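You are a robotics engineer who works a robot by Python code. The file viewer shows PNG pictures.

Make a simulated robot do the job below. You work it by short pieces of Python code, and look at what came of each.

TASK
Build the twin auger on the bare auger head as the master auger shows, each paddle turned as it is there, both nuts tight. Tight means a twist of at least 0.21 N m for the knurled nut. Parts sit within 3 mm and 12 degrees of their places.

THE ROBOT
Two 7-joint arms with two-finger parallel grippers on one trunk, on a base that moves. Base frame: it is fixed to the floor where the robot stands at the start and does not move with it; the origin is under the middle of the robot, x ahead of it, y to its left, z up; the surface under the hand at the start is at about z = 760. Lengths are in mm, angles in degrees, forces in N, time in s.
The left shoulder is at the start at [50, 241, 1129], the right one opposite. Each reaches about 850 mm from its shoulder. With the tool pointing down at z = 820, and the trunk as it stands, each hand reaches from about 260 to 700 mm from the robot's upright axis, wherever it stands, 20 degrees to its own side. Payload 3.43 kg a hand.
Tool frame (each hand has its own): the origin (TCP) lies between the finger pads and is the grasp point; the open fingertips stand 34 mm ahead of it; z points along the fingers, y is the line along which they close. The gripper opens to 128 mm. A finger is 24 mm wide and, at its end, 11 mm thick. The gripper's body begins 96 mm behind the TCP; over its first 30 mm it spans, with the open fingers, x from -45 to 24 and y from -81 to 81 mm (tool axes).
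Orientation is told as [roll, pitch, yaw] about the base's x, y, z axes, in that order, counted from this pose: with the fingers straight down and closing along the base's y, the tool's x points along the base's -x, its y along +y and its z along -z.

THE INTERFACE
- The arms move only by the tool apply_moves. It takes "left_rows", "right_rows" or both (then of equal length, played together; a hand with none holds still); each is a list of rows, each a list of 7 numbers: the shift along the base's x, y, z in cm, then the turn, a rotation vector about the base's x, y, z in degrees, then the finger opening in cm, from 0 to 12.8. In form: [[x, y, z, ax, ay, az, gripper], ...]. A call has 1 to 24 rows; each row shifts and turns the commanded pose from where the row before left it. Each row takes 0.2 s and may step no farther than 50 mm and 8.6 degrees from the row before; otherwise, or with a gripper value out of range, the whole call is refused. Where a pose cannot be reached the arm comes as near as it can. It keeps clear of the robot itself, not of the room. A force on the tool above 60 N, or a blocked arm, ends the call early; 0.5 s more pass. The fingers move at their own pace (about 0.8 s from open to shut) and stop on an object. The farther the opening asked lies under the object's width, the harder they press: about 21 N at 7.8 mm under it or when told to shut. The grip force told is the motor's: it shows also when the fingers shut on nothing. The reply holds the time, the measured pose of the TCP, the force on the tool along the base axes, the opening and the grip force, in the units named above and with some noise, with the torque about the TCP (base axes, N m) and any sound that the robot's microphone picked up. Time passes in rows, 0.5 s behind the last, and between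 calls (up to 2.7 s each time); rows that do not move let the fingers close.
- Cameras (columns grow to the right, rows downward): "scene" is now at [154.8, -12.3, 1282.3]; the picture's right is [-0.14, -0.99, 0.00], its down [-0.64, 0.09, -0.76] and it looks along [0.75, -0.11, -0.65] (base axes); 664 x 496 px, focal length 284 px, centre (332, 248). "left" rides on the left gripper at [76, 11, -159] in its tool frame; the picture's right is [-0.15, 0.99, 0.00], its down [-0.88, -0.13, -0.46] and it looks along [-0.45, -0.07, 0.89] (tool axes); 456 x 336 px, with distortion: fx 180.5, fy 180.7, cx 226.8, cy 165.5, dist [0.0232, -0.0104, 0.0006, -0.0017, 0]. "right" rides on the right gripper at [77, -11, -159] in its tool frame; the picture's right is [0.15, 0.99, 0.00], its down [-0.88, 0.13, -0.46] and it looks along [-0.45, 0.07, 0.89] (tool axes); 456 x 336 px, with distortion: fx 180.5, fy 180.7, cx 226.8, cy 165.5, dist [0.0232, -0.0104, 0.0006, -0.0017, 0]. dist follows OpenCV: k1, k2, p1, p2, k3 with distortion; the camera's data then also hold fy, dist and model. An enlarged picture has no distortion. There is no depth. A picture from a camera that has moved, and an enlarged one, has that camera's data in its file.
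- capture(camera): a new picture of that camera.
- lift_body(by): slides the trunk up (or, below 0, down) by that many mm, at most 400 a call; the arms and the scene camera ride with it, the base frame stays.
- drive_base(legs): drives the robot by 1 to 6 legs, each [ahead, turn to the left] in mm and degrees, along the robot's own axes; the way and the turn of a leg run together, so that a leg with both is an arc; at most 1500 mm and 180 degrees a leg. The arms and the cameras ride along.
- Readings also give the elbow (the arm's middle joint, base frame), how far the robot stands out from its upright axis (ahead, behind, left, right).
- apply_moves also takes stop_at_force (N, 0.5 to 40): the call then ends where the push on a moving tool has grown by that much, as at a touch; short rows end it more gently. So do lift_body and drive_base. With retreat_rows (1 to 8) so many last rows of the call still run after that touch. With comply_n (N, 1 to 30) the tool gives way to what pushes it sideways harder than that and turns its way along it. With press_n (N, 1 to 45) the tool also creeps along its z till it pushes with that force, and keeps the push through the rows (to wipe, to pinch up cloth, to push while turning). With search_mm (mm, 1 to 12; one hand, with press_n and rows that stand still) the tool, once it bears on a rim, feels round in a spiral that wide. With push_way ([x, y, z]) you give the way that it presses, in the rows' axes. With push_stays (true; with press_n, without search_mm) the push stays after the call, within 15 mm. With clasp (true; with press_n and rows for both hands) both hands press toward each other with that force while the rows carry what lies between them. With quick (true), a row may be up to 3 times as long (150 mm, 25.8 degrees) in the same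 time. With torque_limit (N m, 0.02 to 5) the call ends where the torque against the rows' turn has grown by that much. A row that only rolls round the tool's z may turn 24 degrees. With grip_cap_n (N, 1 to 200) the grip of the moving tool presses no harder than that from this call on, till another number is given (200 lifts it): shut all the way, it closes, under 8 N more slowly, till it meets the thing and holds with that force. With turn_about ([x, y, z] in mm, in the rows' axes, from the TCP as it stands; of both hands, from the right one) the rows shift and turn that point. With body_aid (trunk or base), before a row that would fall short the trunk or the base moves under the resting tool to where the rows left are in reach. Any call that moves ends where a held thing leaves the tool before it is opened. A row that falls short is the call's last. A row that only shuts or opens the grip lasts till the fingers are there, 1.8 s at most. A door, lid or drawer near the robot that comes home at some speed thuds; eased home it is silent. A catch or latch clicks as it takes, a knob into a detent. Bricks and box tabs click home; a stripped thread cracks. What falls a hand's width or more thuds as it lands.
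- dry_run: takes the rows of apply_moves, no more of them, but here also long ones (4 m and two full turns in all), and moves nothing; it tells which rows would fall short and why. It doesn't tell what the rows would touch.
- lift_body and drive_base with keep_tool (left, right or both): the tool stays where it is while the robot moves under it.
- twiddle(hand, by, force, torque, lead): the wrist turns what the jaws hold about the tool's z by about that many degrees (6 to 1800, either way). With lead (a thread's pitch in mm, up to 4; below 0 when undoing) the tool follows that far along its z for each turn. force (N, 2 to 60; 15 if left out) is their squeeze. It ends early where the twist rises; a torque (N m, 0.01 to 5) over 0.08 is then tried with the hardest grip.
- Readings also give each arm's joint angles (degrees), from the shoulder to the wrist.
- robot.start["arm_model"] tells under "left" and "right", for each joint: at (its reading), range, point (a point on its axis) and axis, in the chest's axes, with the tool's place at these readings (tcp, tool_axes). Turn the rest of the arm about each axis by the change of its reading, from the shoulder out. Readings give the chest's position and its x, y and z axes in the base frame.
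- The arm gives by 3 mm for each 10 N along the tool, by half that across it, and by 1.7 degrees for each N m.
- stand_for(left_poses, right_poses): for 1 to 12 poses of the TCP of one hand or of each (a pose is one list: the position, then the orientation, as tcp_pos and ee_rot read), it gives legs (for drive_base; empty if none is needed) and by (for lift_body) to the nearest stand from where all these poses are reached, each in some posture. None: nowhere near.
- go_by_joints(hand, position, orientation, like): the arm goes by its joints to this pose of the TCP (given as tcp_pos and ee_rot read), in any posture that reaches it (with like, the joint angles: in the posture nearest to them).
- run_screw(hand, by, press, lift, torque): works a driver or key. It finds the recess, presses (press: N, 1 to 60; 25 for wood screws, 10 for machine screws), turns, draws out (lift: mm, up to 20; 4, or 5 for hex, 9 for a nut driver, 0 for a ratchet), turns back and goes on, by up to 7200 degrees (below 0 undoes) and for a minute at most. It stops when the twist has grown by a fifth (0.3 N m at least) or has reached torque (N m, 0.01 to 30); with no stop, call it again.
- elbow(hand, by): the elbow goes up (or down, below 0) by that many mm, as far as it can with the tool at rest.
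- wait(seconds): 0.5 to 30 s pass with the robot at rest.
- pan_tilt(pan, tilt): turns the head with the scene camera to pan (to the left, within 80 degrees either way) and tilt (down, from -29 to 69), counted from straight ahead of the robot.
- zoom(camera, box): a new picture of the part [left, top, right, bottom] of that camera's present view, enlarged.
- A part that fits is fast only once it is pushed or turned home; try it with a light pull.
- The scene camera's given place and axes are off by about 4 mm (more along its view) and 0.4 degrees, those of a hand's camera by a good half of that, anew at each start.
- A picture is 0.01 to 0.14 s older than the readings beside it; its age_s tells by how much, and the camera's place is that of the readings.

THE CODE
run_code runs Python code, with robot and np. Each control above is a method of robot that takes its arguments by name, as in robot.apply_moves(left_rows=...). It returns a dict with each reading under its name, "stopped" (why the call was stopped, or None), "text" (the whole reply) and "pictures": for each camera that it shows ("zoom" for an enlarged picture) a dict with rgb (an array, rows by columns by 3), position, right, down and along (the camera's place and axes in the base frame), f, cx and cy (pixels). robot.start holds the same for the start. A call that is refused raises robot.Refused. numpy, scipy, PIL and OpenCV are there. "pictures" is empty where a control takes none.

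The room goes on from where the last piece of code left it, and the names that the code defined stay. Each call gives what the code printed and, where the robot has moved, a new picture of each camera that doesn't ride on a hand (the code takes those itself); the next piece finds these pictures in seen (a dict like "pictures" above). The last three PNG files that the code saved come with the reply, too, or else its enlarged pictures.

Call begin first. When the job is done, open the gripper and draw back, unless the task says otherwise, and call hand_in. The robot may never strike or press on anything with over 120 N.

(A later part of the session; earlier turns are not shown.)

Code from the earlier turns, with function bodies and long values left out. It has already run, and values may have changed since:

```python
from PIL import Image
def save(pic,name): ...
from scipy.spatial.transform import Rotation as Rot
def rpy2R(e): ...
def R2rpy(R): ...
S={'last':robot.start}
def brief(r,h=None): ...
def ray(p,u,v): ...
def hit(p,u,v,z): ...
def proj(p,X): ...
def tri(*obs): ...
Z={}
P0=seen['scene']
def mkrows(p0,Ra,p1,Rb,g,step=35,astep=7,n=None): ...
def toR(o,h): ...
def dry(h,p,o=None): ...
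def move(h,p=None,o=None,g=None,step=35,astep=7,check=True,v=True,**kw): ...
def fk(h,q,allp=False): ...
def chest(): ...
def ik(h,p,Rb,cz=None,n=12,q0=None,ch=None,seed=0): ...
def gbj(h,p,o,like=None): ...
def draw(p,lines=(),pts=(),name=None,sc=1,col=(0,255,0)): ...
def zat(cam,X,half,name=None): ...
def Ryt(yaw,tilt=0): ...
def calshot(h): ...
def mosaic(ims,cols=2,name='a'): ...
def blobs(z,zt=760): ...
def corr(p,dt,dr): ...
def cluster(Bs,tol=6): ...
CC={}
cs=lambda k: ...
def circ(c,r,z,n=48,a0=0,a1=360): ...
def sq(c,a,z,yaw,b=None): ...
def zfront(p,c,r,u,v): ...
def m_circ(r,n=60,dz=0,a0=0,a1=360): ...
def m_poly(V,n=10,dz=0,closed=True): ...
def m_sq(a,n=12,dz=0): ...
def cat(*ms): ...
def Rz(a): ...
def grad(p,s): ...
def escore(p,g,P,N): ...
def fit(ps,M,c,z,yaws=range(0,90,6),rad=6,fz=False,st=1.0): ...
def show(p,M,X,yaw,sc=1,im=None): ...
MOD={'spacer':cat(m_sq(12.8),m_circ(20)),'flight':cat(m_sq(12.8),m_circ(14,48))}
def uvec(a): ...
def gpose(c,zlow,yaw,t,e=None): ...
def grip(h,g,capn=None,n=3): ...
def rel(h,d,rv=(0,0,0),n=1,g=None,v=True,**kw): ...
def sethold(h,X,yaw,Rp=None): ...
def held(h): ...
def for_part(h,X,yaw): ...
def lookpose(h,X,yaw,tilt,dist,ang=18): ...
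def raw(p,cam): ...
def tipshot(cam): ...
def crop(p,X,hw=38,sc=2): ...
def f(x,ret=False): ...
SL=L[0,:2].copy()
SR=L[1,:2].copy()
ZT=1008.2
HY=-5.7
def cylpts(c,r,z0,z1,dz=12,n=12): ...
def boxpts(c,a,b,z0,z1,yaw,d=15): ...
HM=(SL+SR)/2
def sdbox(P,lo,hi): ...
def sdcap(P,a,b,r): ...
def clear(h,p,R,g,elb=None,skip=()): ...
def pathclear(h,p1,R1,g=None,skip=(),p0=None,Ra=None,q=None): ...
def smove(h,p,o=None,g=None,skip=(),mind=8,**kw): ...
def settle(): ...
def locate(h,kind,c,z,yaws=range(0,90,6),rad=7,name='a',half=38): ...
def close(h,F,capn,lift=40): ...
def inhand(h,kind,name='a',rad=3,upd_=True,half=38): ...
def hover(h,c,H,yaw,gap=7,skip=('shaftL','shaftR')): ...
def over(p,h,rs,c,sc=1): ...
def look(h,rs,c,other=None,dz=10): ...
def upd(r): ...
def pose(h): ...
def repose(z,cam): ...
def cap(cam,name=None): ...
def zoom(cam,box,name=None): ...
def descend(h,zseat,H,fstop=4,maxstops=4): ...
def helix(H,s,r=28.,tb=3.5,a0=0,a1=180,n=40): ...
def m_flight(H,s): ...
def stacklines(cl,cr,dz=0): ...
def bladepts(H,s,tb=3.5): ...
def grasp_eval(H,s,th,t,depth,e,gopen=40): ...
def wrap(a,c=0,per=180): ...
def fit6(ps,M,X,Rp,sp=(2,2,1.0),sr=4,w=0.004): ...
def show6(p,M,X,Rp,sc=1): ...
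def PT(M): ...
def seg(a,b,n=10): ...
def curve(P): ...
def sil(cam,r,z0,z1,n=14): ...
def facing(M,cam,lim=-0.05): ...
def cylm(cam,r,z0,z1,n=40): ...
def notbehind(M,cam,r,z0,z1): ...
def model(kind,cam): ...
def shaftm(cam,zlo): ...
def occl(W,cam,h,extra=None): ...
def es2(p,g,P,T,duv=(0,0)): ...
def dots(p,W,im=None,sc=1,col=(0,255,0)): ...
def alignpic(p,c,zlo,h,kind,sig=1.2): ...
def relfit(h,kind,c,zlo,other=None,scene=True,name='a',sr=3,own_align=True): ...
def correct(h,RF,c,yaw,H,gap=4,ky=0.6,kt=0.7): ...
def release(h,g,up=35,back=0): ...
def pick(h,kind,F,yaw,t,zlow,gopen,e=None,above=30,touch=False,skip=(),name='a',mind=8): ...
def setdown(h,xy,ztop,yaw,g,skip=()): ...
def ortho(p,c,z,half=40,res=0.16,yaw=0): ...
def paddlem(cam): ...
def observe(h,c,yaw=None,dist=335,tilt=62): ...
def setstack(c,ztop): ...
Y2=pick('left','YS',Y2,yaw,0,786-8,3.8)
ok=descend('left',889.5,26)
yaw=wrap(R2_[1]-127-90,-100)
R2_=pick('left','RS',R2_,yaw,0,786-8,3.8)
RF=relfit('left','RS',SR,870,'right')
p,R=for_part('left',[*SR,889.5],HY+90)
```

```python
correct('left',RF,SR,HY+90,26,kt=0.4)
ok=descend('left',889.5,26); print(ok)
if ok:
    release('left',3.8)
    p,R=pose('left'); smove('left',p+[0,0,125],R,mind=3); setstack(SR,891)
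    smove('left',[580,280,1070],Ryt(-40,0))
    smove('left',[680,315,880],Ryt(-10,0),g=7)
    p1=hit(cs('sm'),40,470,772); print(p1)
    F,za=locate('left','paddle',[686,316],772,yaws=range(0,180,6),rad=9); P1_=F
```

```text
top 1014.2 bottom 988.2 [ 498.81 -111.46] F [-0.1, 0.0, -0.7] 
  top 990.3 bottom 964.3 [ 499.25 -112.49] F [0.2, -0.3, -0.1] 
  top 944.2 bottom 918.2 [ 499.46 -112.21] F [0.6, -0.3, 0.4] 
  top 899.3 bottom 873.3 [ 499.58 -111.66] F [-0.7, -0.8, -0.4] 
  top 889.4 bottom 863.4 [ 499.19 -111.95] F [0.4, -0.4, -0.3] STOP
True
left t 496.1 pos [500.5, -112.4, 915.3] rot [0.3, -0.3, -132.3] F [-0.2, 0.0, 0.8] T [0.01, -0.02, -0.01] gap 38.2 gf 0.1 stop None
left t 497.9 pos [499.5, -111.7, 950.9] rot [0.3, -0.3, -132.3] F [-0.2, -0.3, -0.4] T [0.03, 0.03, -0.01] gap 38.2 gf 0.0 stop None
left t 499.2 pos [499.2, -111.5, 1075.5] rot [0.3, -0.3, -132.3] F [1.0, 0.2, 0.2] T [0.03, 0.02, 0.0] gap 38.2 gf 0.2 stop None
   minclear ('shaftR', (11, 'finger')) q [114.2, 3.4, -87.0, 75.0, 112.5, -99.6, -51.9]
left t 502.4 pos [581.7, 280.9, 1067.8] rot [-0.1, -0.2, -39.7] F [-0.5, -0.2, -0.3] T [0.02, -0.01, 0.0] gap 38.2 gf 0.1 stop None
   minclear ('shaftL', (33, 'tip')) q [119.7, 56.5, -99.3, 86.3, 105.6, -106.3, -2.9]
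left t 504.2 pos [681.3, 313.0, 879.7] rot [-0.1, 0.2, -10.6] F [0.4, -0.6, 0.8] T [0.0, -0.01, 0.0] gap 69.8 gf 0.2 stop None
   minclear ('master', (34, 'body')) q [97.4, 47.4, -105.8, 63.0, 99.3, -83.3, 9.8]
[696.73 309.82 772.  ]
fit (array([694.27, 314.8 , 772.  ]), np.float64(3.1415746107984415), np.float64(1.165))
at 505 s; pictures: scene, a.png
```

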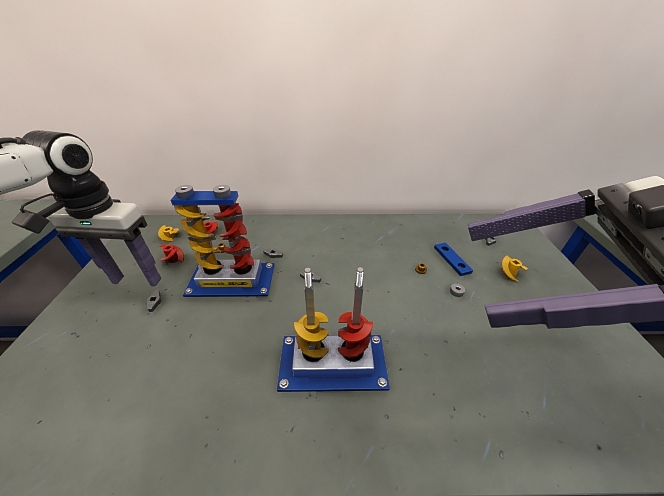

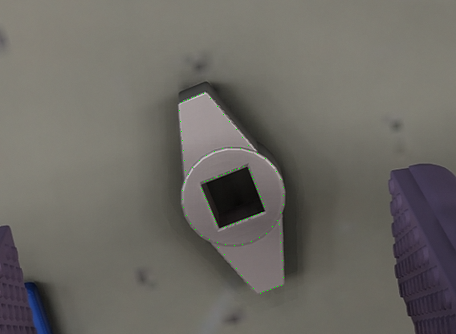

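```python
P1_=pick('left','paddle',P1_,P1_[1],0,761.5,4.2,touch=True)
close('left',P1_,14,lift=50)
inhand('left','paddle',name='b')
p,R=pose('left'); smove('left',p+[-90,-10,220],R)
hover('left',SL,12,HY-90)
observe('right',SL)
RF=relfit('left','paddle',SL,895,'right')
p,R=for_part('left',[*SL,901.5],HY-90); print(clear('left',p,R,38),dry('left',p,R))
```

```text
left t 505.6 pos [694.2, 316.6, 836.1] rot [-0.2, 0.1, 3.3] F [-0.4, 0.1, 0.7] T [-0.01, 0.01, -0.01] gap 52.1 gf 0.0 stop None
   minclear ('master', (26, 'rail')) q [91.9, 43.9, -106.6, 55.9, 100.1, -78.2, 20.3]
  refit [-0.85  0.45  0.  ] 0.12842767871168936 1.035
left t 509.7 pos [693.8, 315.2, 795.6] rot [0.2, -0.1, 2.8] F [-0.7, 0.2, 1.2] T [-0.02, 0.0, -0.01] gap 42.2 gf 0.0 stop None
  zlow 761.7
left t 511.9 pos [693.9, 315.6, 795.6] rot [-0.2, 0.2, 3.4] F [1.2, 0.0, 0.2] T [-0.02, 0.01, 0.02] gap 25.6 gf 12.3 stop None
left t 513.8 pos [695.2, 314.9, 846.5] rot [-0.2, 0.2, 3.4] F [0.1, 0.1, -1.6] T [-0.01, -0.04, 0.01] gap 25.6 gf 12.6 stop None
inhand shift (base) [-0.36 -0.54  0.  ] tool [ 0.39 -0.52  0.  ] dyaw -0.2617587910245449 score 0.799
left t 516.2 pos [605.4, 305.6, 1065.3] rot [-0.2, 0.2, 3.4] F [0.1, 0.7, -0.5] T [0.04, 0.01, 0.02] gap 25.6 gf 12.7 stop None
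   minclear ('master', (26, 'rail')) q [120.4, 55.3, -103.7, 79.3, 104.8, -104.5, 33.3]
left t 519.8 pos [509.0, -42.0, 1069.2] rot [-0.1, -0.3, -95.6] F [0.1, 0.5, -0.4] T [-0.03, -0.01, 0.03] gap 25.6 gf 11.9 stop None
   minclear ('shaftL', (27, 'tip')) q [114.2, 16.3, -89.4, 87.0, 113.1, -98.0, -17.0]
held [ 506.61  -40.05 1026.81] err [-0.31  0.29] [  0.02   0.09 -95.82]
right t 522.9 pos [432.3, -175.6, 1068.7] rot [-0.1, -61.8, 66.1] F [0.3, -0.2, -0.3] T [0.03, -0.02, -0.01] gap 127.7 gf 0.1 stop None
   minclear ('shaftR', (69, 'tip')) q [67.5, 78.0, -53.9, 134.9, 117.1, -44.1, -22.5]
   left shift None 1 140
   right shift (np.float64(0.6), np.float64(-0.0)) 76 115
   scene shift (np.float64(0.3), np.float64(0.6)) 54 58
  dx [ 0.16 -0.44  0.45 -0.17 -2.82  0.19] score 0.872 | top err [-0.33 -0.49] bottom err [ 0.27 -0.51] gap 6.9 rpy [  2.83   0.22 -95.63]
{'master': (174, 'rail'), 'shaftL': (0, 'tip'), 'shaftR': (34, 'tip'), 'head': (91, 'tip')} every row is in reach
at 523 s; pictures: scene, b.png, a.png
```

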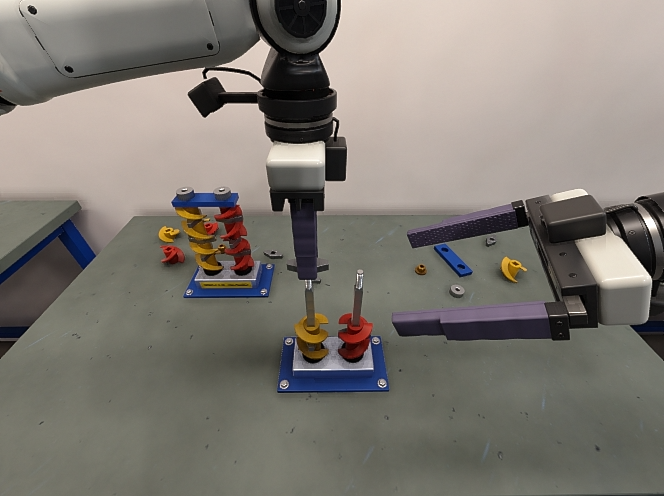

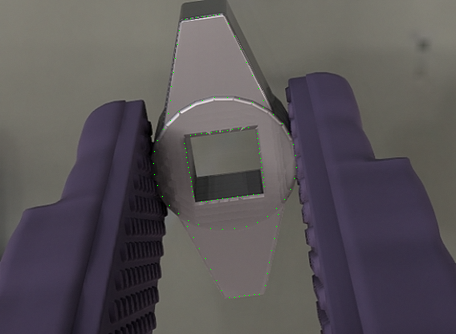

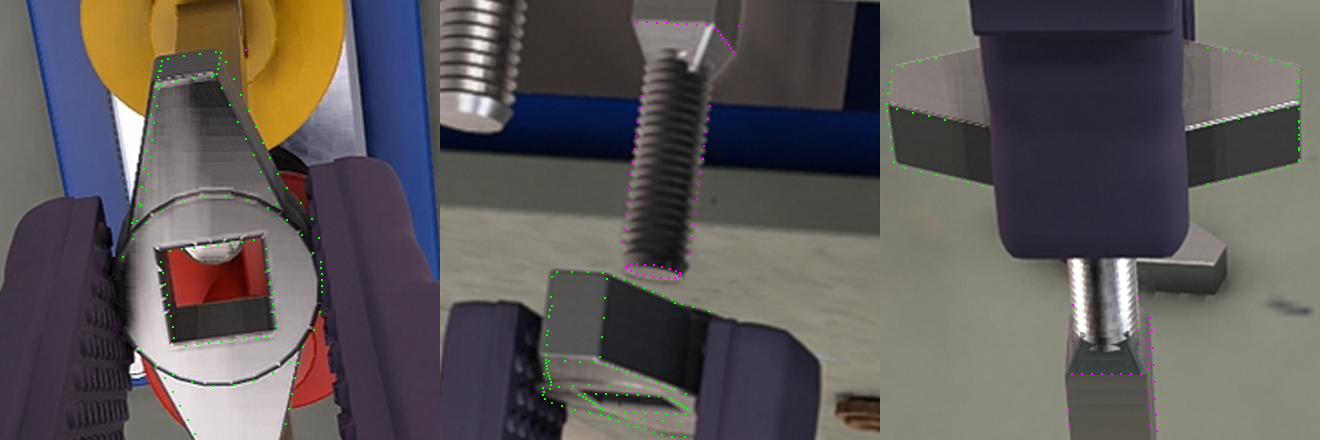

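```python
X2,R2m=RF; X,Rp=held('left'); RF=((X2+(X2-12*R2m[:,2])+[0,0,12])/2,Rz(Rot.from_matrix(R2m).as_euler('xyz',degrees=True)[2]))
correct('left',RF,SL,HY-90,12,kt=0)
ok=descend('left',901.3,12); print(ok)
if ok:
    release('left',3.8)
    p,R=pose('left'); smove('left',p+[0,0,110],R,mind=3); setstack(SL,902)
    smove('right',[450,-290,1075],Ryt(66,50))
    smove('left',[640,-10,1070],Ryt(-40,10),g=7)
    smove('left',[715,-28,900],Ryt(-35,22))
    F,za=locate('left','paddle',[730,-29],772,yaws=range(0,180,6),rad=9); P4=F
```

```text
top 1000.6 bottom 988.6 [506.16 -40.45] F [-0.7, 0.4, -1.0] 
  top 975.9 bottom 963.9 [506.91 -40.8 ] F [0.0, 0.5, -0.4] 
  top 930.2 bottom 918.2 [507.08 -40.53] F [0.4, -0.4, -0.7] 
  top 910.2 bottom 898.2 [507.77 -40.59] F [-0.6, -0.4, -0.5] 
  top 902.4 bottom 890.4 [506.91 -40.53] F [0.3, 0.5, -0.4] STOP
True
left t 536.5 pos [507.4, -40.6, 925.7] rot [-0.1, 0.3, -95.5] F [-0.1, -0.3, -1.3] T [-0.03, -0.01, 0.02] gap 37.6 gf 0.0 stop None
left t 538.3 pos [508.2, -41.3, 959.5] rot [-0.1, 0.3, -95.6] F [-0.8, 0.3, -0.1] T [-0.02, 0.0, 0.03] gap 37.6 gf 0.1 stop None
left t 539.6 pos [506.8, -41.4, 1070.3] rot [-0.1, 0.3, -95.6] F [0.0, 0.2, -1.1] T [0.01, -0.02, 0.0] gap 37.6 gf 0.1 stop None
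   minclear ('shaftL', (10, 'finger')) q [112.7, 15.9, -87.4, 87.1, 111.7, -99.7, -16.0]
right t 541.0 pos [449.1, -289.8, 1074.1] rot [-0.1, -50.2, 66.3] F [0.9, 0.0, 0.4] T [0.01, 0.0, 0.02] gap 127.7 gf 0.2 stop None
   minclear ('shaftR', (69, 'tip')) q [69.1, 82.7, -48.6, 118.4, 127.0, -68.1, -36.9]
left t 543.2 pos [641.3, -9.9, 1068.1] rot [-0.1, -10.0, -39.7] F [-0.7, -0.1, -0.5] T [-0.01, 0.01, 0.0] gap 69.5 gf 0.2 stop None
   minclear ('shaftL', (26, 'tip')) q [112.4, 17.9, -94.5, 68.7, 106.1, -90.4, 17.7]
left t 544.8 pos [714.3, -28.5, 900.4] rot [-0.2, -21.8, -35.2] F [-1.2, -0.3, 1.2] T [-0.02, -0.01, 0.02] gap 69.5 gf 0.1 stop None
   minclear ('master', (19, 'rail')) q [95.5, 18.3, -101.6, 68.4, 90.4, -62.4, 22.3]
fit (array([739.57, -26.76, 772.  ]), np.float64(64.82043960863668), np.float64(0.384))
at 545 s; pictures: scene, a.png
```

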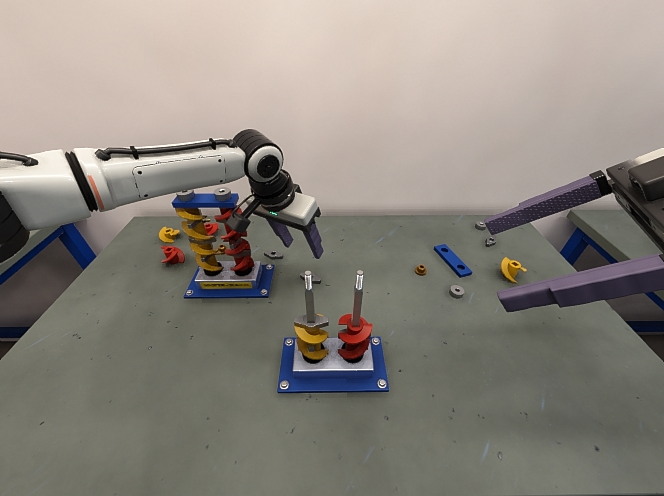

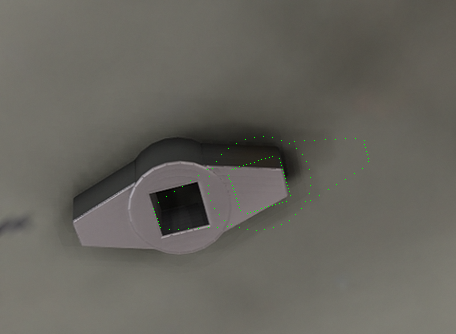

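```python
g0=hit(za,180,209,772); P4=fit(za,MOD['paddle'],g0,772,yaws=range(0,180,6),rad=2); print(P4)
Image.fromarray(show(za,MOD['paddle'],P4[0],P4[1])).save('a.png')
for t in [8,12,16]:
    p,R=gpose(P4[0],761,P4[1]-90,t,9); print(t,dry('left',p,R)[:120],clear('left',p,R,70))
    p,R=gpose(SR,890.5,HY-90,t,9); print('   ',clear('left',p,R,66))
```

```text
(array([729.88, -45.96, 772.  ]), np.float64(60.36830455474582), np.float64(1.024))
8 every row is in reach {'master': (39, 'rail'), 'shaftL': (88, 'cam'), 'shaftR': (125, 'rail'), 'head': (129, 'finger')}
    {'master': (197, 'cam'), 'shaftL': (25, 'rail'), 'shaftR': (4, 'tip'), 'head': (91, 'tip')}
12 every row is in reach {'master': (36, 'rail'), 'shaftL': (79, 'cam'), 'shaftR': (116, 'rail'), 'head': (127, 'finger')}
    {'master': (189, 'cam'), 'shaftL': (16, 'rail'), 'shaftR': (4, 'tip'), 'head': (91, 'tip')}
16 every row is in reach {'master': (34, 'rail'), 'shaftL': (72, 'cam'), 'shaftR': (108, 'rail'), 'head': (120, 'cam')}
    {'master': (182, 'cam'), 'shaftL': (7, 'rail'), 'shaftR': (4, 'tip'), 'head': (91, 'tip')}
at 545 s; pictures: scene, a.png
```

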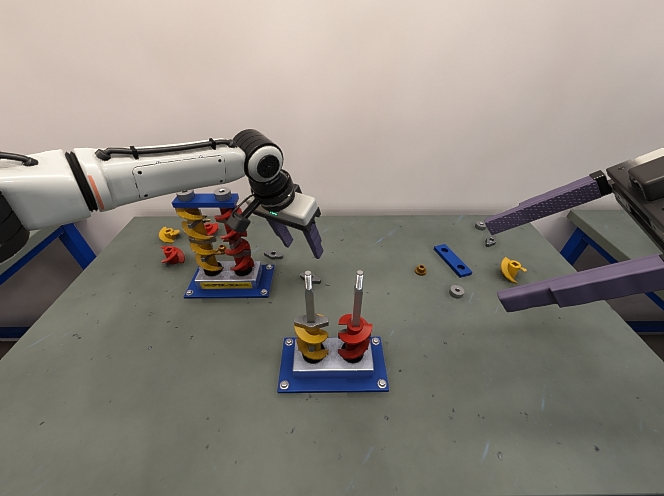

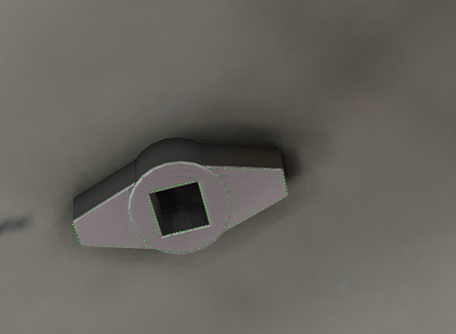

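```python
P4=pick('left','paddle',P4,P4[1]-90,12,761,7.0,e=9,touch=True)
close('left',P4,14,lift=50)
inhand('left','paddle',name='b')
p,R=pose('left'); smove('left',p+[-60,-10,225],R)
hover('left',SR,12,HY)
observe('right',SR,yaw=70,dist=345)
RF=relfit('left','paddle',SR,895,'right',sr=1.5)
p,R=for_part('left',[*SR,901.5],HY); print(R2rpy(R),clear('left',p,R,68),dry('left',p,R))
```

```text
left t 546.2 pos [726.3, -43.9, 837.4] rot [0.1, -11.7, -29.6] F [1.2, 0.6, 0.4] T [0.03, 0.04, -0.03] gap 69.5 gf 0.0 stop None
   minclear ('master', (19, 'rail')) q [87.8, 2.9, -101.2, 41.5, 93.7, -69.6, 15.5]
  refit [ 0.78 -0.6   0.  ] -0.01853832487954321 0.939
left t 550.3 pos [727.5, -43.6, 797.2] rot [0.1, -12.2, -29.6] F [-0.1, 0.4, 0.1] T [-0.02, 0.01, -0.02] gap 69.5 gf 0.1 stop None
  zlow 762.4
left t 552.2 pos [726.6, -44.6, 796.7] rot [0.2, -12.2, -29.6] F [0.1, -0.2, -0.6] T [0.0, 0.0, -0.02] gap 55.5 gf 12.8 stop None
left t 554.1 pos [727.3, -44.3, 845.8] rot [0.1, -12.2, -29.6] F [0.1, -0.2, -1.1] T [0.01, 0.01, 0.01] gap 55.5 gf 12.6 stop None
inhand shift (base) [-0.78 -0.17  0.  ] tool [ 0.58 -0.53 -0.13] dyaw 0.2642298391533373 score 0.697
left t 556.5 pos [667.6, -53.1, 1071.1] rot [0.2, -12.2, -29.6] F [-0.6, -0.2, -0.6] T [0.03, 0.01, 0.01] gap 55.5 gf 12.1 stop None
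   minclear ('master', (37, 'rail')) q [109.6, 8.4, -91.7, 57.0, 100.3, -90.5, 25.9]
left t 558.9 pos [500.7, -109.3, 1069.3] rot [-0.2, -11.7, -96.0] F [-0.2, 0.4, -1.3] T [0.01, 0.02, 0.0] gap 55.5 gf 12.0 stop None
   minclear ('shaftR', (28, 'tip')) q [107.4, 12.3, -82.1, 85.1, 109.3, -91.2, -13.7]
held [ 499.56 -110.3  1027.9 ] err [-0.26  1.5 ] [-0.06  0.15 -5.74]
right t 561.8 pos [432.6, -261.4, 1071.1] rot [0.0, -62.1, 69.6] F [0.0, 0.3, 0.1] T [0.02, 0.05, 0.0] gap 127.7 gf 0.0 stop None
   minclear ('shaftR', (143, 'tip')) q [63.0, 88.8, -51.8, 123.3, 141.0, -54.6, -52.5]
   left shift (np.float64(-0.75), np.float64(-0.3)) 27 129
   right shift (np.float64(0.3), np.float64(-0.0)) 77 134
   scene shift (np.float64(-0.0), np.float64(0.6)) 52 0
  dx [ 0.31 -0.78 -0.41  0.43 -0.68  0.41] score 1.117 | top err [-0.21  0.68] bottom err [-0.11  0.76] gap 7.4 rpy [ 0.42 -0.46 -5.39]
[  0.02 -12.21 -95.8 ] {'master': (189, 'cam'), 'shaftL': (16, 'rail'), 'shaftR': (5, 'tip'), 'head': (91, 'tip')} every row is in reach
at 562 s; pictures: scene, b.png, a.png
```

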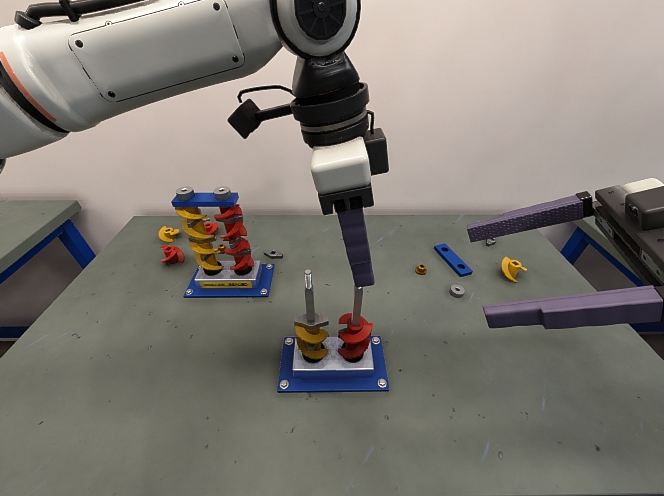

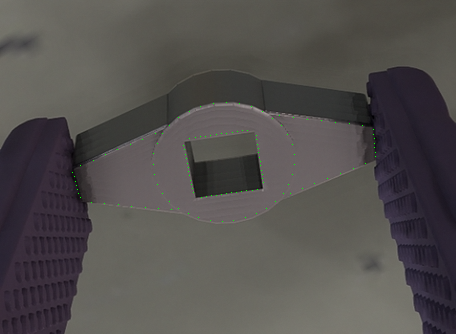

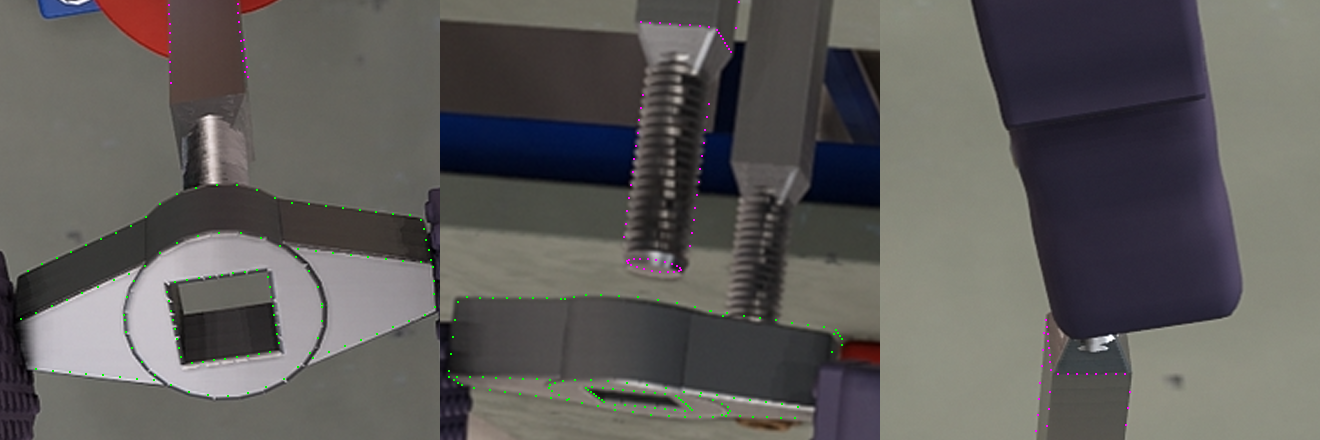

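```python
correct('left',RF,SR,HY,12,kt=0.3)
ok=descend('left',901.5,12); print(ok)
if ok:
    release('left',6.6)
    p,R=pose('left'); smove('left',p+[0,0,115],R,mind=3); setstack(SR,902)
    smove('right',[450,-300,1075],Ryt(50,35))
    smove('left',[700,250,1130],Ryt(-6,15),g=12.8)
    smove('left',[800,280,1140],Ryt(-6,32))
    settle(); SV1=zoom('left',[105,30,365,221],'a')
```

```text
top 1000.0 bottom 988.0 [ 500.31 -112.48] F [-1.0, 0.2, -0.8] 
  top 975.9 bottom 963.9 [ 499.5  -112.32] F [-0.2, 1.2, 0.0] 
  top 930.4 bottom 918.4 [ 500.18 -112.67] F [-0.7, -0.3, -0.9] 
  top 908.8 bottom 896.8 [ 500.3  -112.57] F [0.2, -0.2, -0.7] 
  top 901.3 bottom 889.3 [ 499.81 -113.  ] F [0.1, 0.9, 0.2] STOP
True
left t 575.1 pos [500.3, -108.4, 926.5] rot [-0.1, -12.4, -95.8] F [0.4, 0.3, 0.5] T [0.0, 0.04, -0.02] gap 66.6 gf 0.0 stop None
left t 576.9 pos [500.6, -109.0, 962.0] rot [-0.1, -12.4, -95.8] F [0.2, 0.0, 0.4] T [-0.05, -0.01, 0.0] gap 66.6 gf 0.0 stop None
left t 578.2 pos [501.3, -108.3, 1076.6] rot [-0.1, -12.2, -96.0] F [0.6, 0.3, -0.2] T [0.01, -0.02, -0.01] gap 66.6 gf 0.1 stop None
   minclear ('shaftR', (25, 'finger')) q [107.2, 12.3, -79.4, 84.3, 108.9, -93.5, -13.6]
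right t 579.7 pos [449.6, -301.0, 1075.8] rot [0.0, -35.0, 49.9] F [0.3, 0.0, -0.3] T [-0.05, 0.02, 0.01] gap 127.7 gf 0.1 stop None
   minclear ('shaftR', (143, 'tip')) q [78.2, 75.2, -46.8, 123.1, 109.0, -83.0, -4.7]
left t 582.7 pos [701.3, 252.4, 1129.7] rot [0.1, -14.9, -6.1] F [-0.2, -0.5, -0.7] T [-0.08, 0.01, 0.03] gap 128.3 gf 0.1 stop None
   minclear ('shaftL', (47, 'tip')) q [115.4, 41.1, -89.6, 61.8, 93.5, -100.2, 21.0]
left t 583.8 pos [802.0, 278.8, 1139.0] rot [-0.2, -32.1, -6.0] F [-0.1, -0.5, -0.1] T [0.05, -0.03, 0.02] gap 128.3 gf 0.1 stop None
   minclear ('master', (81, 'tip')) q [112.0, 37.6, -88.8, 48.0, 87.5, -81.0, 10.6]
at 584 s; pictures: scene, a.png
```

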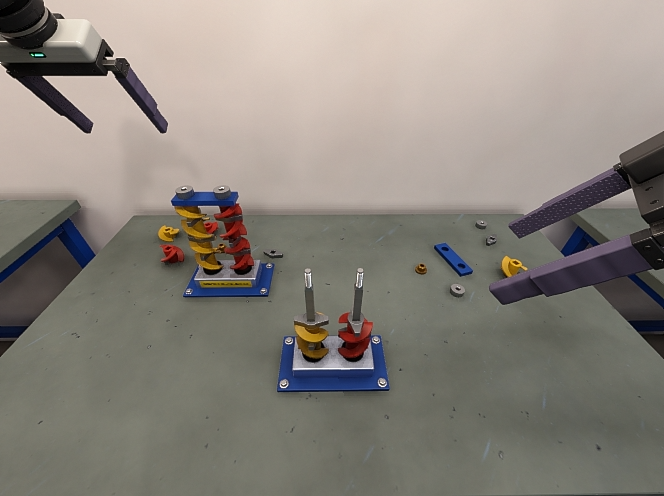

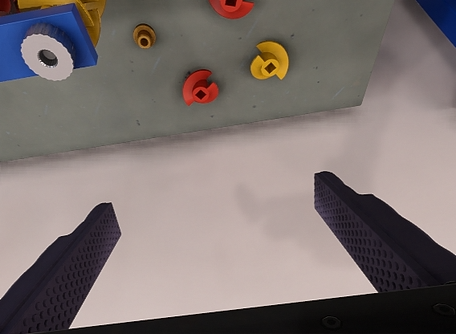

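```python
POS={'B2':hit(SV1,145,41,775),'R4':hit(SV1,201,94,786),'Y1':hit(SV1,271,69,786),'R1':hit(SV1,232,1,802)}
sm=cs('sm'); print(hit(sm,300,261,775),hit(sm,243,178,786),hit(sm,87,197,786),hit(sm,91,272,802))
POS['P3']=hit(sm,504,288,772)
c=CC['scene']
zr=zoom('scene',[405,205,545,310],'a'); 
pf=cap('scene'); print('edge',hit(pf,10,494,760),hit(pf,650,494,760))
pe=corr(P0,*c); E1=hit(pe,0,445,760);E2=hit(pe,663,411,760); print(E1,E2)
print(POS)
```

```text
[872.16 193.71 775.  ] [964.14 249.35 786.  ] [951.4  358.34 786.  ] [840.86 315.74 802.  ]
edge [361.48 394.37 760.  ] [ 260.91 -497.55  760.  ]
[366.08 477.52 760.  ] [ 255.56 -599.03  760.  ]
{'B2': array([870.11, 195.78, 775.  ]), 'R4': array([961.72, 249.98, 786.  ]), 'Y1': array([950.79, 360.39, 786.  ]), 'R1': array([842.03, 318.89, 802.  ]), 'P3': array([830.82,  50.1 , 772.  ])}
at 584 s; pictures: a.png
```

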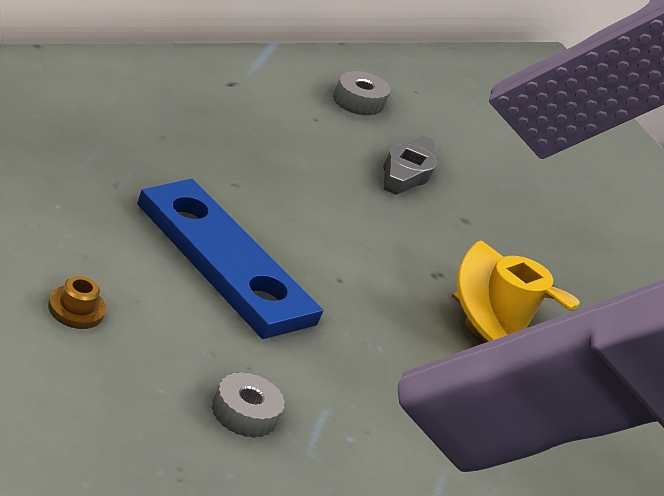

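```python
s0=corr(Z['s0'],*CC['left']); s1=corr(Z['s1z'],*CC['left'])
print('left foot',hit(s0,390,103,0),'right feet',hit(s0,211,90,0),hit(s1,553/2,388/2,0),hit(s1,515/2,395/2,0),'P0',hit(pe,505,488,0),hit(pe,572,483,0))
z=cs('lo_m1')
POS.update({'N2':hit(zr,365,84,775),'P5':hit(zr,413,157,772),'Y4':hit(zr,523,272,802),'N1':hit(zr,250,395,775),'B1':hit(zr,82,286,775),'brA':hit(zr,191,207,772),'brB':hit(zr,268,288,772)})
print(POS)
def chest_at(x,y,hd,z=1127): return np.array([x,y,z]),Rz(hd)
for nm,h,ch,keys in [('R','right',chest_at(70,-370,54),['N2','P5','Y4','N1','B1']),('L','left',chest_at(128,250,-66),['B2','R4','Y1','R1','P3'])]:
    for k in keys:
        for t in [0,8,15,22]:
            p,R=gpose(POS[k],POS[k][2]-10,-6,t); s=ik(h,p,R,n=5,ch=ch)
            if s and s[0][0]>8: print(nm,k,t,s[0],clear(h,p,R,40,s[0][2])['master']); break
        else: print(nm,k,'no')
    for c_ in (SL,SR):
        s=ik(h,[*c_,1090],Ryt(-6),n=5,ch=ch); print(nm,'shaft',s[:1])
```

```text
left foot [416.57 537.5    0.  ] right feet [ 302.79 -682.41    0.  ] [ 280.64 -660.55    0.  ] [ 257.09 -898.85    0.  ] P0 [ 275.25 -648.      0.  ] [ 252.72 -891.64    0.  ]
{'B2': array([870.11, 195.78, 775.  ]), 'R4': array([961.72, 249.98, 786.  ]), 'Y1': array([950.79, 360.39, 786.  ]), 'R1': array([842.03, 318.89, 802.  ]), 'P3': array([830.82,  50.1 , 772.  ]), 'N2': array([ 899.12, -589.36,  775.  ]), 'P5': array([ 825.16, -581.56,  772.  ]), 'Y4': array([ 690.6 , -553.88,  802.  ]), 'N1': array([ 646.29, -390.77,  775.  ]), 'B1': array([ 732.34, -334.9 ,  775.  ]), 'brA': array([ 793.82, -424.71,  772.  ]), 'brB': array([ 722.71, -438.07,  772.  ])}
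R N2 8 (15.6, array([ 78.,  48., 103.,  34.,  95.,  74., 156.]), array([ 602., -461., 1081.])) (512, 'forearm')
R P5 0 (16.6, array([ -28.,   79.,   25.,   59.,  -97.,   82., -155.]), array([ 538., -658., 1075.])) (556, 'rail')
R Y4 0 (31.1, array([  45.,  116.,  -77.,  103.,  -77.,   59., -134.]), array([ 480., -705., 1214.])) (545, 'rail')
R N1 0 (31.6, array([  73.,   94.,  -91.,  112.,  -96.,   72., -101.]), array([ 543., -657., 1128.])) (386, 'rail')
R B1 0 (37.6, array([  70.,   79.,  -83.,   88.,  -93.,   77., -111.]), array([ 582., -586., 1102.])) (325, 'rail')
R shaft [(17.8, array([ 123.,   24., -107.,   71.,  -61.,   97.,  -76.]), array([ 529., -336., 1279.]))]
R shaft [(17.7, array([ 127.,   37., -106.,   90.,  -61.,   97.,  -69.]), array([ 557., -403., 1278.]))]
L B2 0 (34.6, array([  22.,   86.,  -35.,   71.,  -90.,   77., -137.]), array([ 662.,  402., 1102.])) (-9, 'cam')
L R4 0 (19.4, array([ 46.,  59.,  15.,  29.,  23., -96.,   5.]), array([ 665.,  299., 1035.])) (24, 'forearm')
L Y1 0 (18.9, array([ 54.,  53.,  77.,  37., -43., -96., -25.]), array([ 662.,  278., 1029.])) (31, 'forearm')
L R1 0 (25.2, array([  47.,  109.,  -77.,   85.,  -73.,   64., -147.]), array([ 619.,  477., 1187.])) (51, 'tip')
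L P3 0 (38.2, array([  90.,   68., -109.,   65.,  -82.,   73., -124.]), array([ 679.,  294., 1119.])) (-12, 'cam')
L shaft [(15.6, array([ 129.,   47., -105.,  101.,  -61.,   99.,  -67.]), array([ 635.,  225., 1267.]))]
L shaft [(17.8, array([ 126.,   34., -107.,   85.,  -61.,   97.,  -72.]), array([ 603.,  166., 1279.]))]
at 584 s; pictures: none, as the robot has not moved
```

```python
def base():
    x,y,hd=S['last']['robot x, y, heading']; return np.array([x,y,0.]),hd
def rpose(a,l,z,yaw=0,t=0):
    b,hd=base(); return b+Rz(hd)@np.array([a,l,z]),Ryt(hd+yaw,t)
def tuck(h):
    s=1 if h=='left' else -1
    p,R=rpose(470,s*230,1120,-s*20,20); smove(h,p,R)
tuck('left'); tuck('right')
upd(robot.pan_tilt(pan=-75,tilt=40)); cap('scene','a'); upd(robot.pan_tilt(pan=0,tilt=40)); print(S['last']['stands out'])
```

```text
left t 586.3 pos [567.3, 154.9, 1121.9] rot [0.3, -20.1, -25.9] F [0.0, 0.4, 0.0] T [-0.03, 0.02, 0.0] gap 128.3 gf 0.1 stop None
   minclear ('master', (81, 'tip')) q [117.8, 53.2, -84.5, 104.0, 102.2, -95.8, 33.6]
right t 588.0 pos [520.0, -301.3, 1120.0] rot [0.0, -19.9, 13.9] F [0.0, -0.3, -0.6] T [-0.02, 0.0, -0.01] gap 127.7 gf 0.0 stop None
   minclear ('shaftR', (125, 'tip')) q [102.1, 49.8, -64.2, 103.9, 94.9, -105.8, 35.7]
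[518.0, 280.0, 542.0, 538.0]
at 592 s; pictures: scene, a.png
```

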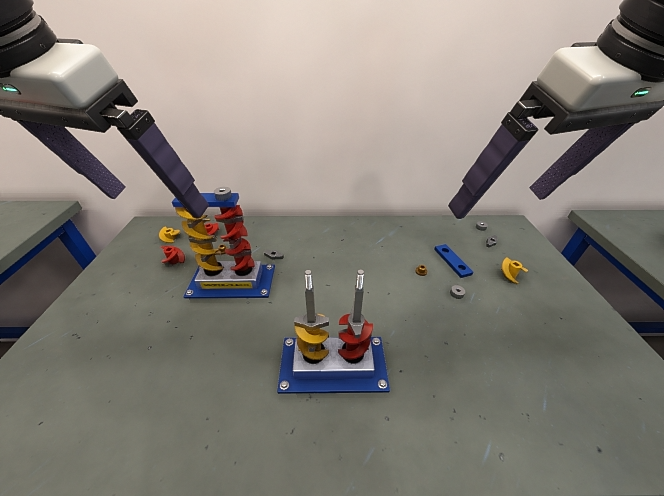

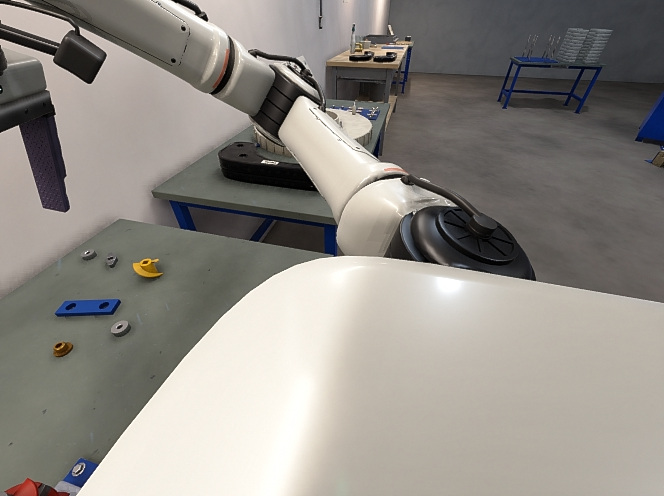

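```python
def drive(legs,**kw):
    r=upd(robot.drive_base(legs=[[float(a),float(b)] for a,b in legs],**kw)); print(r['robot x, y, heading'],r['stopped'],r['chest position'],[l for l in r['text'].split('\n') if ':' not in l or 'sound' in l]); return r
def goto(x,y,hd):
    b,h0=base(); d=np.array([x,y])-b[:2]; a=np.degrees(np.arctan2(d[1],d[0]))
    r=drive([[0,wrap(a-h0,0,360)]])
    if r['stopped']: return r
    b,h0=base(); r=drive([[float((np.array([x,y])-b[:2])@uvec(h0)[:2]),0]])
    if r['stopped']: return r
    b,h0=base(); print('edge distance',edged(b)); return drive([[0,wrap(hd-h0,0,360)]])
def edged(b): return float((E1[:2]-b[:2])@uvec(HY)[:2])
r=goto(66,-370,52); print(edged(base()[0]))
upd(robot.pan_tilt(pan=-50,tilt=42));
```

```text
[77.9, -26.2, -92.4] None [75.3, -25.8, 1126.1] []
[62.4, -370.2, -92.4] None [61.6, -365.8, 1127.0] []
edge distance 217.98337703156503
[60.6, -365.0, 51.2] None [61.6, -366.1, 1127.0] []
220.29093975616212
at 606 s; pictures: scene
```

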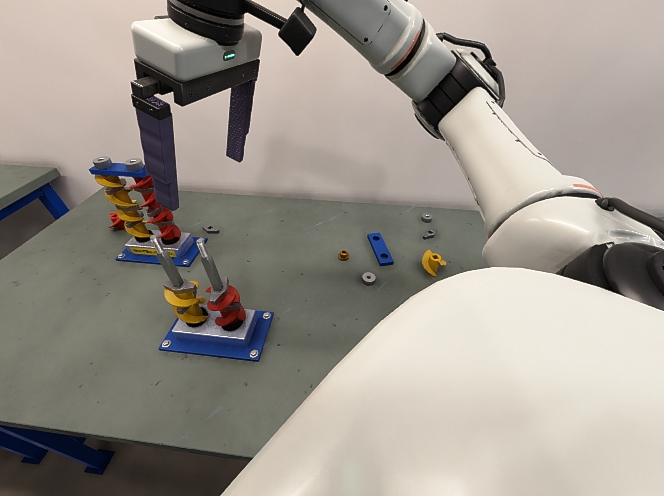

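```python
z=zat('scene',[*HM,950],60); draw(z,[circ(SL,4,ZT),circ(SR,4,ZT),sq(SL,12,975,HY),sq(SR,12,975,HY)],name='b')
print(pose('right')[0],R2rpy(pose('right')[1]),pose('left')[0])
smove('right',[680,-400,1080],Ryt(30,5),g=7)
smove('right',[690,-554,900],Ryt(0,0))
F,za=locate('right','YL',POS['Y4'],802,yaws=range(0,180,6),rad=7); Y4=F
```

```text
[ 533.97 -142.01 1120.69] [ -0.04 -20.09  71.2 ] [ 175.49  145.81 1120.89]
right t 608.2 pos [679.8, -399.1, 1080.0] rot [0.1, -5.0, 29.9] F [0.0, -0.8, -0.6] T [-0.02, 0.02, -0.02] gap 69.6 gf 0.1 stop None
   minclear ('shaftR', (77, 'tip')) q [139.2, 83.8, -108.1, 97.8, 96.8, -115.8, 35.6]
Traceback (most recent call last):
  File "code74", line 5, in <module>
    smove('right',[690,-554,900],Ryt(0,0))
    ~~~~~^^^^^^^^^^^^^^^^^^^^^^^^^^^^^^^^^
  File "code33", line 46, in smove
    r=move(h,p,R,g=g,v=False,**kw); brief(r,h); print('   minclear',m,'q',r[h+'_joint angles']); return r
  File "code9", line 22, in move
    if not t.startswith('every row is in reach'): raise RuntimeError(t)
                                                  ^^^^^^^^^^^^^^^^^^^^^
RuntimeError: right hand would fall short: row 2, 3, 4 (row 2: joint 1, 6 at its end (1 is at the shoulder); short by 29.0 mm and 4.0 degrees; another posture of the arm reaches the last pose; with body_aid the robot looks for a place from which the rows are in reach)
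at 608 s; pictures: scene, b.png
```

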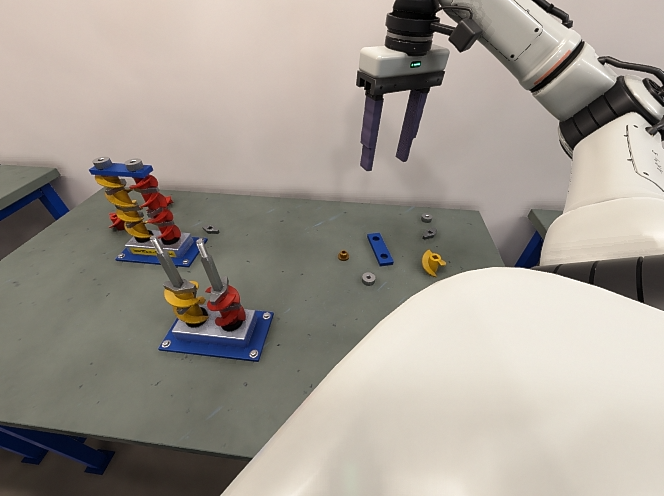

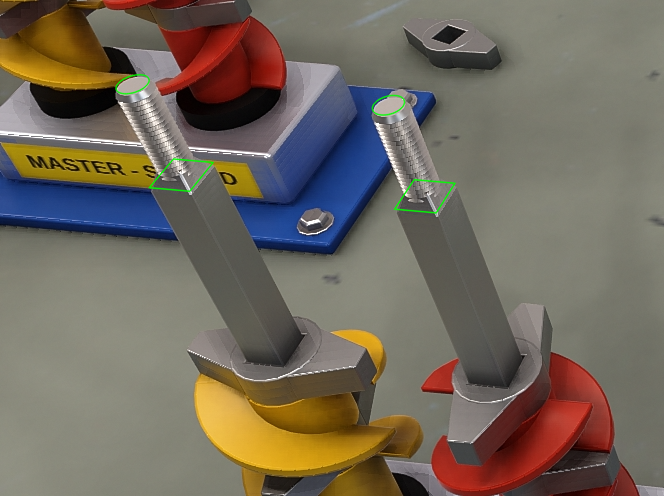

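```python
smove('right',[680,-380,900],Ryt(30,0))
print(dry('right',[690,-554,900],Ryt(10,0)))
smove('right',[690,-554,900],Ryt(10,0))
F,za=locate('right','YL',POS['Y4'],802,yaws=range(0,180,6),rad=7); Y4=F
```

```text
right t 609.9 pos [679.9, -380.9, 899.7] rot [-0.1, 0.0, 30.0] F [0.7, -1.0, 1.1] T [0.01, -0.03, 0.03] gap 69.6 gf 0.0 stop None
   minclear ('head', (212, 'tip')) q [117.7, 87.4, -117.0, 102.9, 91.1, -90.3, 36.3]
every row is in reach
right t 611.3 pos [689.3, -555.0, 899.8] rot [0.2, 0.1, 10.4] F [0.6, 0.6, -0.9] T [-0.02, 0.02, 0.03] gap 69.6 gf 0.0 stop None
   minclear ('head', (213, 'tip')) q [119.0, 113.1, -106.1, 101.9, 81.5, -102.7, 30.3]
fit (array([ 690.98, -554.85,  802.  ]), np.float64(16.13189480035691), np.float64(1.152))
at 612 s; pictures: scene, a.png
```

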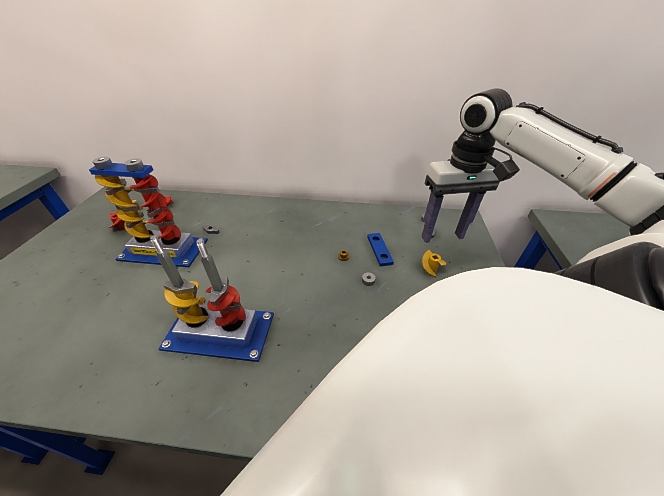

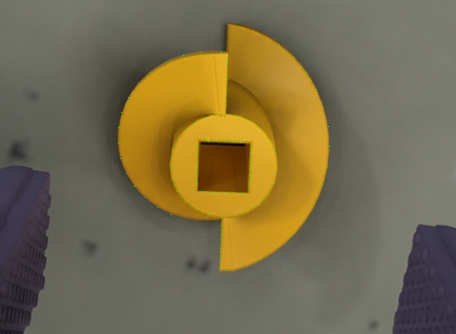

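```python
Y4=pick('right','YL',Y4,Y4[1]+35,0,802-13,4.0)
close('right',Y4,14,lift=70)
inhand('right','YL',name='b')
smove('right',[630,-300,930],Ryt(80,0))
smove('right',[590,-190,1100],Ryt(100,0))
hover('right',SL,42,HY+90)
for yaw in [-50,-40,-25]:
    p,R=lookpose('left',[*SL,ZT+10],yaw,60,335); print(yaw,p,dry('left',p,R)[:150],ik('left',p,R,n=3)[:1])
```

```text
right t 613.4 pos [690.7, -553.8, 865.5] rot [-0.1, 0.0, 51.3] F [0.0, -0.2, 0.1] T [0.01, -0.03, 0.0] gap 39.4 gf 0.1 stop None
   minclear ('head', (353, 'finger')) q [114.8, 113.1, -109.4, 101.6, 81.4, -95.4, -10.4]
  refit [-0.72 -0.43  0.  ] 0.16812667441781315 0.843
right t 617.4 pos [690.5, -555.2, 823.7] rot [-0.1, 0.0, 51.3] F [-0.6, -0.3, -0.4] T [0.01, 0.0, -0.02] gap 39.4 gf 0.1 stop None
  zlow 789.6
right t 619.6 pos [690.5, -555.2, 823.7] rot [0.2, -0.4, 51.0] F [0.0, 0.3, 0.5] T [-0.01, -0.02, 0.0] gap 26.1 gf 12.2 stop None
right t 622.1 pos [690.7, -555.3, 894.9] rot [0.2, -0.5, 51.0] F [-0.2, -0.3, -0.9] T [0.03, 0.0, 0.02] gap 26.1 gf 11.5 stop None
inhand shift (base) [-0.39  1.04  0.  ] tool [-0.56  0.95  0.01] dyaw 0.5749818054339855 score 0.829
right t 624.7 pos [627.9, -299.4, 930.6] rot [0.0, 0.3, 80.2] F [0.0, 1.0, -0.2] T [-0.01, -0.02, -0.02] gap 26.1 gf 12.4 stop None
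   minclear ('shaftR', (146, 'body')) q [108.2, 75.6, -104.8, 107.2, 95.1, -91.7, 2.0]
right t 626.4 pos [592.1, -191.1, 1101.8] rot [0.3, -0.3, 99.8] F [0.6, 0.0, -0.4] T [-0.02, -0.01, -0.02] gap 26.1 gf 12.4 stop None
   minclear ('shaftR', (105, 'tip')) q [117.9, 50.3, -93.2, 87.1, 107.7, -108.8, -9.3]
right t 627.8 pos [506.7, -38.9, 1096.3] rot [0.0, -0.4, 118.2] F [0.0, 0.5, -0.3] T [-0.01, 0.06, -0.03] gap 26.1 gf 11.7 stop None
   minclear ('shaftL', (55, 'tip')) q [115.4, 21.3, -94.7, 65.2, 110.0, -103.7, -21.6]
held [ 506.77  -40.91 1058.09] err [-0.15 -0.56] [-0.06 -0.05 84.65]
-50 [ 400.8    69.01 1074.17] every row is in reach [(40.7, array([ 95.,  26., -86.,  60., -34.,  74., 109.]), array([  -9.,  120., 1153.]))]
-40 [ 383.43   48.92 1074.17] every row is in reach [(50.7, array([ 97.,  37., -89.,  82., -37.,  57., 121.]), array([ -68.,  130., 1160.]))]
-25 [ 364.53   13.92 1074.17] every row is in reach [(27.2, array([ 111.,   46., -105.,  107.,  -46.,   31.,  145.]), array([-120.,  121., 1207.]))]
at 630 s; pictures: scene, b.png
```

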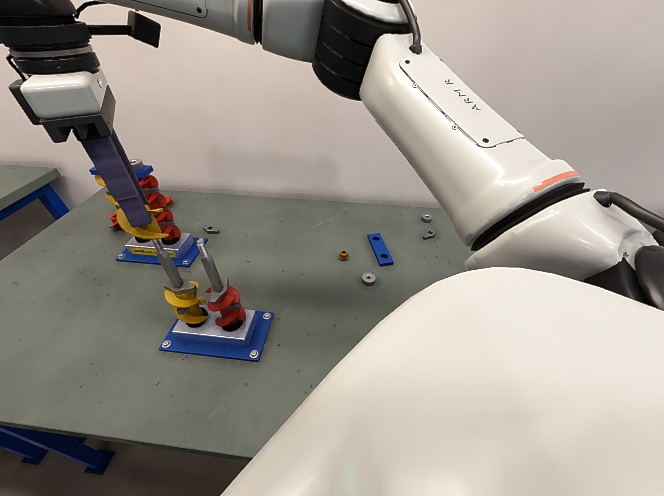

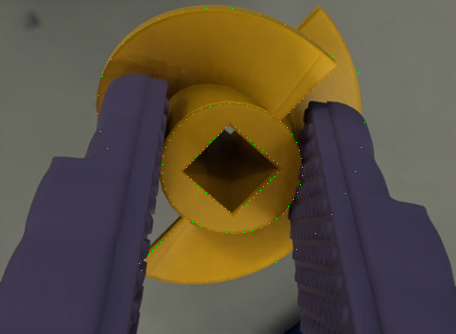

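```python
upd(robot.pan_tilt(pan=-20,tilt=38))
observe('left',SL,yaw=-42,tilt=60)
RF=relfit('right','YL',SL,905,'left')
p,R=for_part('right',[*SL,943.5],HY+90); print(R2rpy(R),clear('right',p,R,40),dry('right',p,R))
```

```text
left t 633.9 pos [386.8, 52.0, 1073.7] rot [0.3, -60.0, -42.4] F [0.6, -0.3, -0.1] T [-0.01, -0.01, 0.01] gap 128.3 gf 0.1 stop None
   minclear ('shaftL', (135, 'tip')) q [82.4, 32.8, -66.4, 78.6, 125.7, -68.1, -52.6]
   right shift None 1 198
   left shift (np.float64(-1.2), np.float64(-1.2)) 64 204
   scene shift (np.float64(-0.15), np.float64(0.9)) 62 150
  dx [ 0.    0.27  0.35  0.61 -0.72  0.18] score 0.847 | top err [-0.59 -0.13] bottom err [-0.02  0.36] gap 8.1 rpy [-0.71 -0.74 84.84]
[  0.2   -0.28 118.35] {'master': (178, 'rail'), 'shaftL': (11, 'finger'), 'shaftR': (36, 'tip'), 'head': (131, 'tip')} every row is in reach
at 634 s; pictures: scene, a.png
```

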